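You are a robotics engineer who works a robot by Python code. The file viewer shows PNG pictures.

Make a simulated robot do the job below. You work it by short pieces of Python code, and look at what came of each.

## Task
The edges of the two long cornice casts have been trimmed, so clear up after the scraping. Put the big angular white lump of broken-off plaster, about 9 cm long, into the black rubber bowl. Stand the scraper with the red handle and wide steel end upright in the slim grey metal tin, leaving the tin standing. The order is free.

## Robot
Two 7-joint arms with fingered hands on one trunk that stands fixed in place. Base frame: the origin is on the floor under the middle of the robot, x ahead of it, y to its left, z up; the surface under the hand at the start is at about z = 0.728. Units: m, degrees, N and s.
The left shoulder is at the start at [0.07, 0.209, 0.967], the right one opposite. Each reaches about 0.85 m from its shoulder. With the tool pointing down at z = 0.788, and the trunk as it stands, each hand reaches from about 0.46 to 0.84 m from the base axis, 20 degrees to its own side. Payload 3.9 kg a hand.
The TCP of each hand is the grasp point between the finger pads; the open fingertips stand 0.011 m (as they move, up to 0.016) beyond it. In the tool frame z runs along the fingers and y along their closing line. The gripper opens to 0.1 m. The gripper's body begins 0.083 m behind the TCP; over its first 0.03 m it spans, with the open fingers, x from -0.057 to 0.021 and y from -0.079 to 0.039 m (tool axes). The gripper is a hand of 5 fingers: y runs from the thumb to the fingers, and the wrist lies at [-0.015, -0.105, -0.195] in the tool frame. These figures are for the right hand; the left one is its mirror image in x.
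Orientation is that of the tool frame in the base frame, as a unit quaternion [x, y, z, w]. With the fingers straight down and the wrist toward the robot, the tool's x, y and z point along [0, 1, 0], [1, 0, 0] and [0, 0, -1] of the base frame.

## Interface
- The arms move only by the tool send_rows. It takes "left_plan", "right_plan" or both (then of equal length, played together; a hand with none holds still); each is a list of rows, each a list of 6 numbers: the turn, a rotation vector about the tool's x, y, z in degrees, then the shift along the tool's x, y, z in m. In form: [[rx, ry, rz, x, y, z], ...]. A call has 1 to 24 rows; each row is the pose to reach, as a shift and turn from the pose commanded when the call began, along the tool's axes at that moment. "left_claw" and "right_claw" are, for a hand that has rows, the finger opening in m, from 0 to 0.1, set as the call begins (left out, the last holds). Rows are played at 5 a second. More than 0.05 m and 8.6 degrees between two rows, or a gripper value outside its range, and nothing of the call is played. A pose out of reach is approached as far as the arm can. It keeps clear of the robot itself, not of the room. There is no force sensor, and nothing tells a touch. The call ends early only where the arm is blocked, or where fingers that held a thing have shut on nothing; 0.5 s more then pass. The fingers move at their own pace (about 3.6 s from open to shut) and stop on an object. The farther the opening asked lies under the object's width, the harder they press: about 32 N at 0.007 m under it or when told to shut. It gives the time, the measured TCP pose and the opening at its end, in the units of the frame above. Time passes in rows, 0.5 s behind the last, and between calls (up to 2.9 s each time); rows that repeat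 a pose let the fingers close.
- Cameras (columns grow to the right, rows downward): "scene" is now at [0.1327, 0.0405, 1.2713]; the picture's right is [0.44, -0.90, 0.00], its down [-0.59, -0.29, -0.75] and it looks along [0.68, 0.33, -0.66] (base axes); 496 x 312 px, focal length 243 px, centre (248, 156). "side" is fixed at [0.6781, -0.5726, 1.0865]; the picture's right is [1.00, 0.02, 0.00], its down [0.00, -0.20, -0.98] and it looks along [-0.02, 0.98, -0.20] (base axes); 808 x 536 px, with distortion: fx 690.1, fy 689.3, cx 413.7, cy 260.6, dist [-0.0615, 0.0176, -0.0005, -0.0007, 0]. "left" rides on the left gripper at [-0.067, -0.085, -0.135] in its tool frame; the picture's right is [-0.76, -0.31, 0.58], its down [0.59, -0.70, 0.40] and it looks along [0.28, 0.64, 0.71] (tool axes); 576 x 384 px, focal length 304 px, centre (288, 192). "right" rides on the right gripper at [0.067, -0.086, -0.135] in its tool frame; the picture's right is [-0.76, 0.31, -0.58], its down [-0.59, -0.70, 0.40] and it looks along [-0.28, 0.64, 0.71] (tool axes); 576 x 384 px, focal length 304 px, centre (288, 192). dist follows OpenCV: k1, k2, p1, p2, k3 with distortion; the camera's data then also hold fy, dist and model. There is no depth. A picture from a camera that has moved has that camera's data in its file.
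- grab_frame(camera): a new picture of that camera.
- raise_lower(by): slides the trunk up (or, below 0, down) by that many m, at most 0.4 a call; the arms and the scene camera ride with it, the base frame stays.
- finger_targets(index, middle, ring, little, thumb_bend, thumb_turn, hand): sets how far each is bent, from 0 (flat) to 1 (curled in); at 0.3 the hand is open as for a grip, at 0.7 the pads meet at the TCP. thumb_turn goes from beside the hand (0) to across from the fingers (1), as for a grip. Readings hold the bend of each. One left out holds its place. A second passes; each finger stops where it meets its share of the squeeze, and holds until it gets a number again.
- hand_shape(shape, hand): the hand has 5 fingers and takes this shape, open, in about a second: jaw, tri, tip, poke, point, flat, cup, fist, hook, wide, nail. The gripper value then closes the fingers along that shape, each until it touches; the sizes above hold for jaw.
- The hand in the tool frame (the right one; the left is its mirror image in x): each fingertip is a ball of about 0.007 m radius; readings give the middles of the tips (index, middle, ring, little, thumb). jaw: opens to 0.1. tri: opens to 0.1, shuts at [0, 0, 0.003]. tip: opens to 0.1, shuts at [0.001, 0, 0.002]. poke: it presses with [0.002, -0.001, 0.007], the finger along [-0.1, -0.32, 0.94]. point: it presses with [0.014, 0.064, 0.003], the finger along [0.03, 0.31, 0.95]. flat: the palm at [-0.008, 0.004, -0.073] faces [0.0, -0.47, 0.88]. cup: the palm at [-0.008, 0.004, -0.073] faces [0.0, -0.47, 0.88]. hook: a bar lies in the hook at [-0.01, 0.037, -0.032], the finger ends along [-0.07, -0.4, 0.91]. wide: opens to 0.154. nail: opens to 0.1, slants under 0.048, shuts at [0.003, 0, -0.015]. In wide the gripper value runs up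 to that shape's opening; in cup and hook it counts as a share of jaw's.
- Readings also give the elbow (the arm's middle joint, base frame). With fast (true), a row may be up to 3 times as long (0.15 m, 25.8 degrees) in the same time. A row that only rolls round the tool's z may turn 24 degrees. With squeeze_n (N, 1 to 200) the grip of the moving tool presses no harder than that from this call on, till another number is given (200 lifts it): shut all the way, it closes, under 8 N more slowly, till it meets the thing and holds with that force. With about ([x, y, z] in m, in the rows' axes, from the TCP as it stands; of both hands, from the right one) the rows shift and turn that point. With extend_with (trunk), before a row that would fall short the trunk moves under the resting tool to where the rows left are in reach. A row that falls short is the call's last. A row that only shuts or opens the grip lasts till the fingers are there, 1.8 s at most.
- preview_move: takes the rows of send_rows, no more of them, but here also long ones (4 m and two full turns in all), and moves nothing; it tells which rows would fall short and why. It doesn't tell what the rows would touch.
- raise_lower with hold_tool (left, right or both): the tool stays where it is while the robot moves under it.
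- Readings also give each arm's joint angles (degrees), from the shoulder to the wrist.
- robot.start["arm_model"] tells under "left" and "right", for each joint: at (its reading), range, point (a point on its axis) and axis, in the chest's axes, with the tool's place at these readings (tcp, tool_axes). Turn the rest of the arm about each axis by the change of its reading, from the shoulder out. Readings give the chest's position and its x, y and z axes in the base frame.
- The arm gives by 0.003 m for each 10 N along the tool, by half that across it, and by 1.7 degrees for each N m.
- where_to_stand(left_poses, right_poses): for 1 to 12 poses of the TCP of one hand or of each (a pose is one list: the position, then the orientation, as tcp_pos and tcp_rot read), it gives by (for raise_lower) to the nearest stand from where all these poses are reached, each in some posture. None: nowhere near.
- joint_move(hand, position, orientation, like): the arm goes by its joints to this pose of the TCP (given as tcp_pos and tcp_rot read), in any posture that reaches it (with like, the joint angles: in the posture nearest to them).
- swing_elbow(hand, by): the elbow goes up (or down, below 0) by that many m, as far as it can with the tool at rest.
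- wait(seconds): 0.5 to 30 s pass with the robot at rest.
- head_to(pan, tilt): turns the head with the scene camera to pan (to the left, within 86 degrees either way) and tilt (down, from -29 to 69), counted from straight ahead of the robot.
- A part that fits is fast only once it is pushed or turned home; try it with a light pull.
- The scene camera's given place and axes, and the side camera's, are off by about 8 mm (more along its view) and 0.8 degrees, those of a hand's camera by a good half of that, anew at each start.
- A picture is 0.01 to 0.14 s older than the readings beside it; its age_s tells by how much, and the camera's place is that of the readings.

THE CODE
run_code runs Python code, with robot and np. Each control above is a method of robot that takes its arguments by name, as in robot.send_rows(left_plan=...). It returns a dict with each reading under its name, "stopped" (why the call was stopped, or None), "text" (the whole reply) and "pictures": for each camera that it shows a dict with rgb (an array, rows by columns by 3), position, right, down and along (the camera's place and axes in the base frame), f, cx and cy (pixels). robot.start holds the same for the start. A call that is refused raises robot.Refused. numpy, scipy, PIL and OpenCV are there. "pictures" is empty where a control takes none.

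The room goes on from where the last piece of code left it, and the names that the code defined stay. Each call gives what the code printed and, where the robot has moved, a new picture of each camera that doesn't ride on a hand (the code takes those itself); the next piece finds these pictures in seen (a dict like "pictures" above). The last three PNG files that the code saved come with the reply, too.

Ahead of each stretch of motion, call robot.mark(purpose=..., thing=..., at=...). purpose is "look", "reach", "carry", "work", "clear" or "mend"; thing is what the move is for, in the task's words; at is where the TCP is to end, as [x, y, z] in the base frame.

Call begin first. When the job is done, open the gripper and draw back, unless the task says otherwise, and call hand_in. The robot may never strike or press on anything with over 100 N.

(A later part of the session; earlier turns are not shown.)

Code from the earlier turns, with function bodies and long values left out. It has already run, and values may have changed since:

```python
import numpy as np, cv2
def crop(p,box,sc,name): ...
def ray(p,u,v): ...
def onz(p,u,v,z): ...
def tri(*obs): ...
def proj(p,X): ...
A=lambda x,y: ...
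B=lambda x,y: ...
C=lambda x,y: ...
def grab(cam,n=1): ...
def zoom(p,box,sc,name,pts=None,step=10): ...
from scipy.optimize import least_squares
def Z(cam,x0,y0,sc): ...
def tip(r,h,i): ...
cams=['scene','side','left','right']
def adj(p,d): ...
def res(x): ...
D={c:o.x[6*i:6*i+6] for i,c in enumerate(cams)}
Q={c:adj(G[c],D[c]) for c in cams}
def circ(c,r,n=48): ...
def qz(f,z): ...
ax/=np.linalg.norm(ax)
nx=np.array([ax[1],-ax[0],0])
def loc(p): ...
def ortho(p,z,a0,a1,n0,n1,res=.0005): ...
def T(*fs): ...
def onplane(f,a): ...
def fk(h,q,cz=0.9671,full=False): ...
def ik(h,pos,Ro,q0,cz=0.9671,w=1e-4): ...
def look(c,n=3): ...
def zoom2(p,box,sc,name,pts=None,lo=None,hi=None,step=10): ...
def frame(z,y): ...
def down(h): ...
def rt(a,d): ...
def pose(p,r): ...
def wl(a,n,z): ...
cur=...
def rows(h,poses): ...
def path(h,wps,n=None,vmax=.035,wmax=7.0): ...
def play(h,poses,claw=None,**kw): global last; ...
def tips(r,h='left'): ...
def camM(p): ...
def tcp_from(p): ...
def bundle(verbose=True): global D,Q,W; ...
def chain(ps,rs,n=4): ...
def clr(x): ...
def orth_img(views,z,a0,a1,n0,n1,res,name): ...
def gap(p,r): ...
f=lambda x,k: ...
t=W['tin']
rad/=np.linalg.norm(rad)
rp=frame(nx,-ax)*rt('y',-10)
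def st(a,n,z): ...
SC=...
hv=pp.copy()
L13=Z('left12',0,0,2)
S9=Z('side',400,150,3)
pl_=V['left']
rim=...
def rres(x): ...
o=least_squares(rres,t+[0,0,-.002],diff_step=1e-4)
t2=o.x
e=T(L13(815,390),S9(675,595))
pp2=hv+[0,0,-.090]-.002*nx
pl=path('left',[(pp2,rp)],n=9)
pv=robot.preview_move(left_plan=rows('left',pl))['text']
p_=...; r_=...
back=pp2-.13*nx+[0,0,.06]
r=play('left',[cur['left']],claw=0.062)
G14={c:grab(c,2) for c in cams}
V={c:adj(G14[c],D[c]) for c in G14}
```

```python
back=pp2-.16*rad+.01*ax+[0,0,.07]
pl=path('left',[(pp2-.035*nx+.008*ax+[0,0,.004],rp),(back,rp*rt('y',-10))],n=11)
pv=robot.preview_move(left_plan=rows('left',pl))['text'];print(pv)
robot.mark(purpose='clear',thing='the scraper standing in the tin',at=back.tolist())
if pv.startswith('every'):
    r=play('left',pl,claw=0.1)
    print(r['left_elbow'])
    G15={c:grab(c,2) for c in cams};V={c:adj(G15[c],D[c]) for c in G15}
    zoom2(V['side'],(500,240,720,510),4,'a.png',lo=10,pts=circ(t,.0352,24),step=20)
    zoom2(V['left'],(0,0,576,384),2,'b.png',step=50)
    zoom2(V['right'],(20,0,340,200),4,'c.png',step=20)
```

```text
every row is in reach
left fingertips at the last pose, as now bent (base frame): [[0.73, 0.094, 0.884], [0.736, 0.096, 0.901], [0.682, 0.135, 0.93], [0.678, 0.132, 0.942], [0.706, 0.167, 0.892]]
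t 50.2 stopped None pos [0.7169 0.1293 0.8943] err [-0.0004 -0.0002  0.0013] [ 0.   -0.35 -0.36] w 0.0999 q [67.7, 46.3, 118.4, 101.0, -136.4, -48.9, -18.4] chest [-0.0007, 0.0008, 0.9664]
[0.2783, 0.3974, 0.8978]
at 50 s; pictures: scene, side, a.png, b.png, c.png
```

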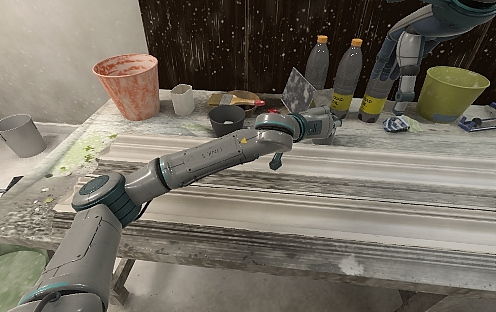

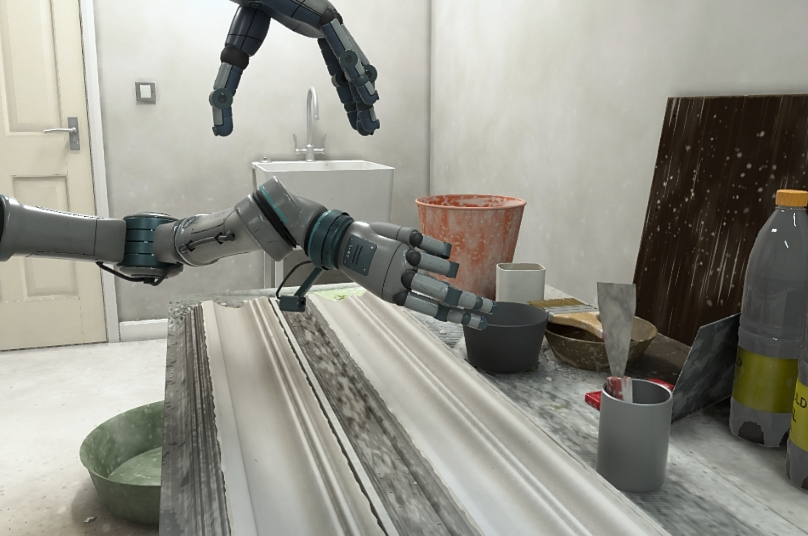

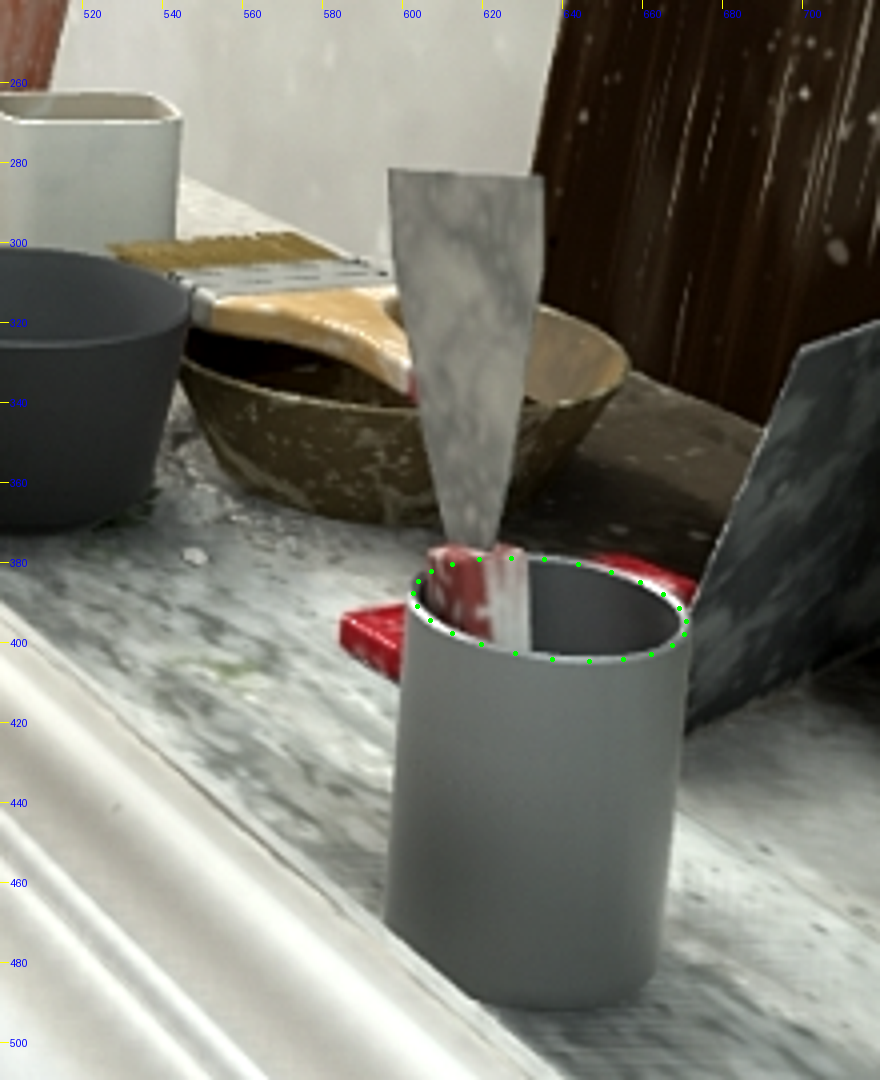

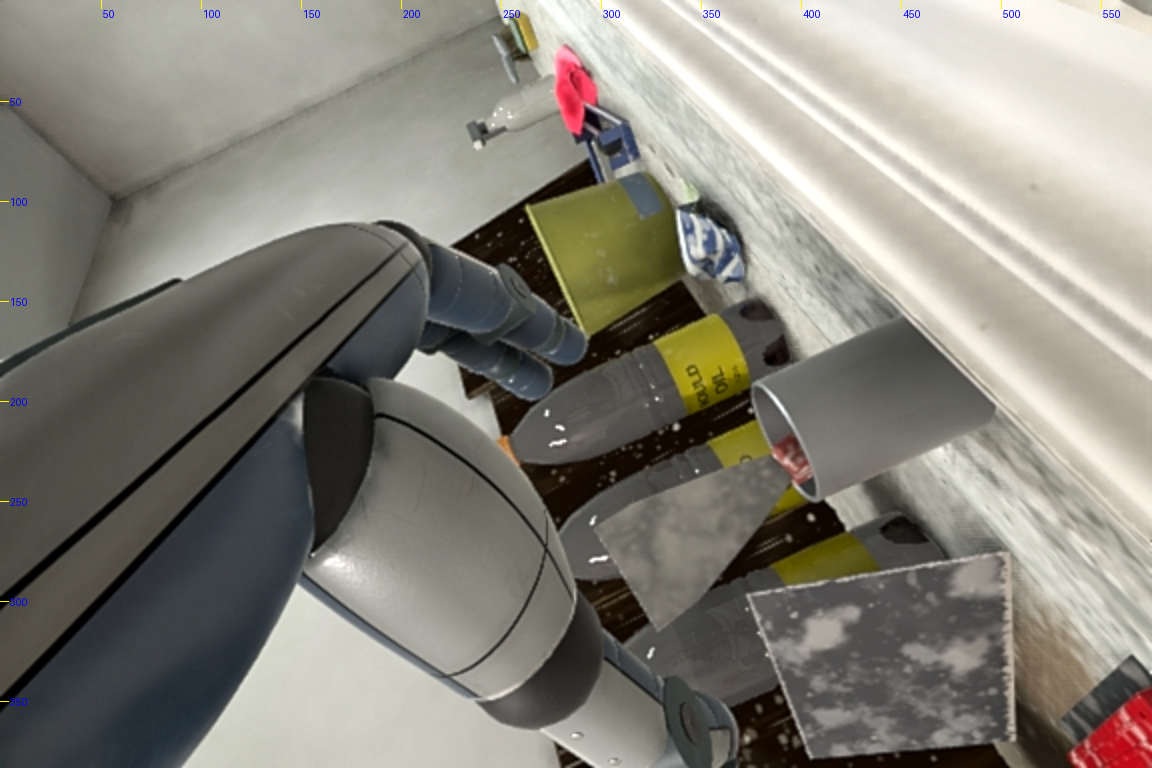

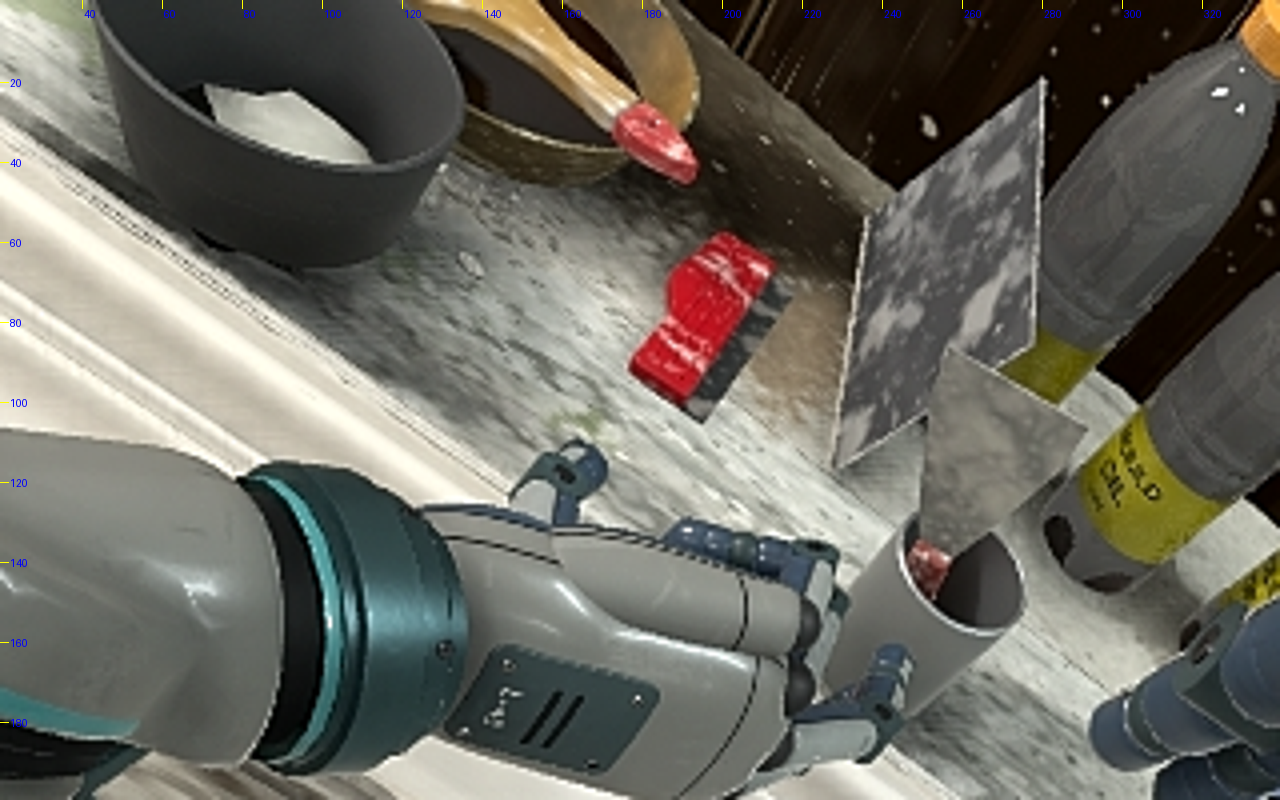

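```python
Q['left15']=V['left'];L14=Z('left15',0,0,2);S10=Z('side',500,240,4);R10=Z('right',20,0,4)
c1=T(L14(659,630),S10(388,168),R10(948,347));c2=T(L14(595,521),S10(545,177),R10(1087,428));nk=T(L14(783,467),S10(472,550))
print(c1,c2,nk)
v=(c1[0]+c2[0])/2-nk[0];print('lean',np.degrees(np.arccos(v[2]/np.linalg.norm(v))),'handle end',nk[0]-v/np.linalg.norm(v)*.105)
```

```text
(array([0.869 , 0.1707, 0.9061]), [0.0023, 0.001, 0.0016]) (array([0.8932, 0.1091, 0.918 ]), [0.0049, 0.0019, 0.0038]) (array([0.8855, 0.1214, 0.8118]), [0.0014, 0.0014])
lean 10.74061549258316 handle end [0.89002774 0.1023629  0.7086395 ]
at 50 s; pictures: none, as the robot has not moved
```

Request:
hand_in()

```text
Handed in.
```

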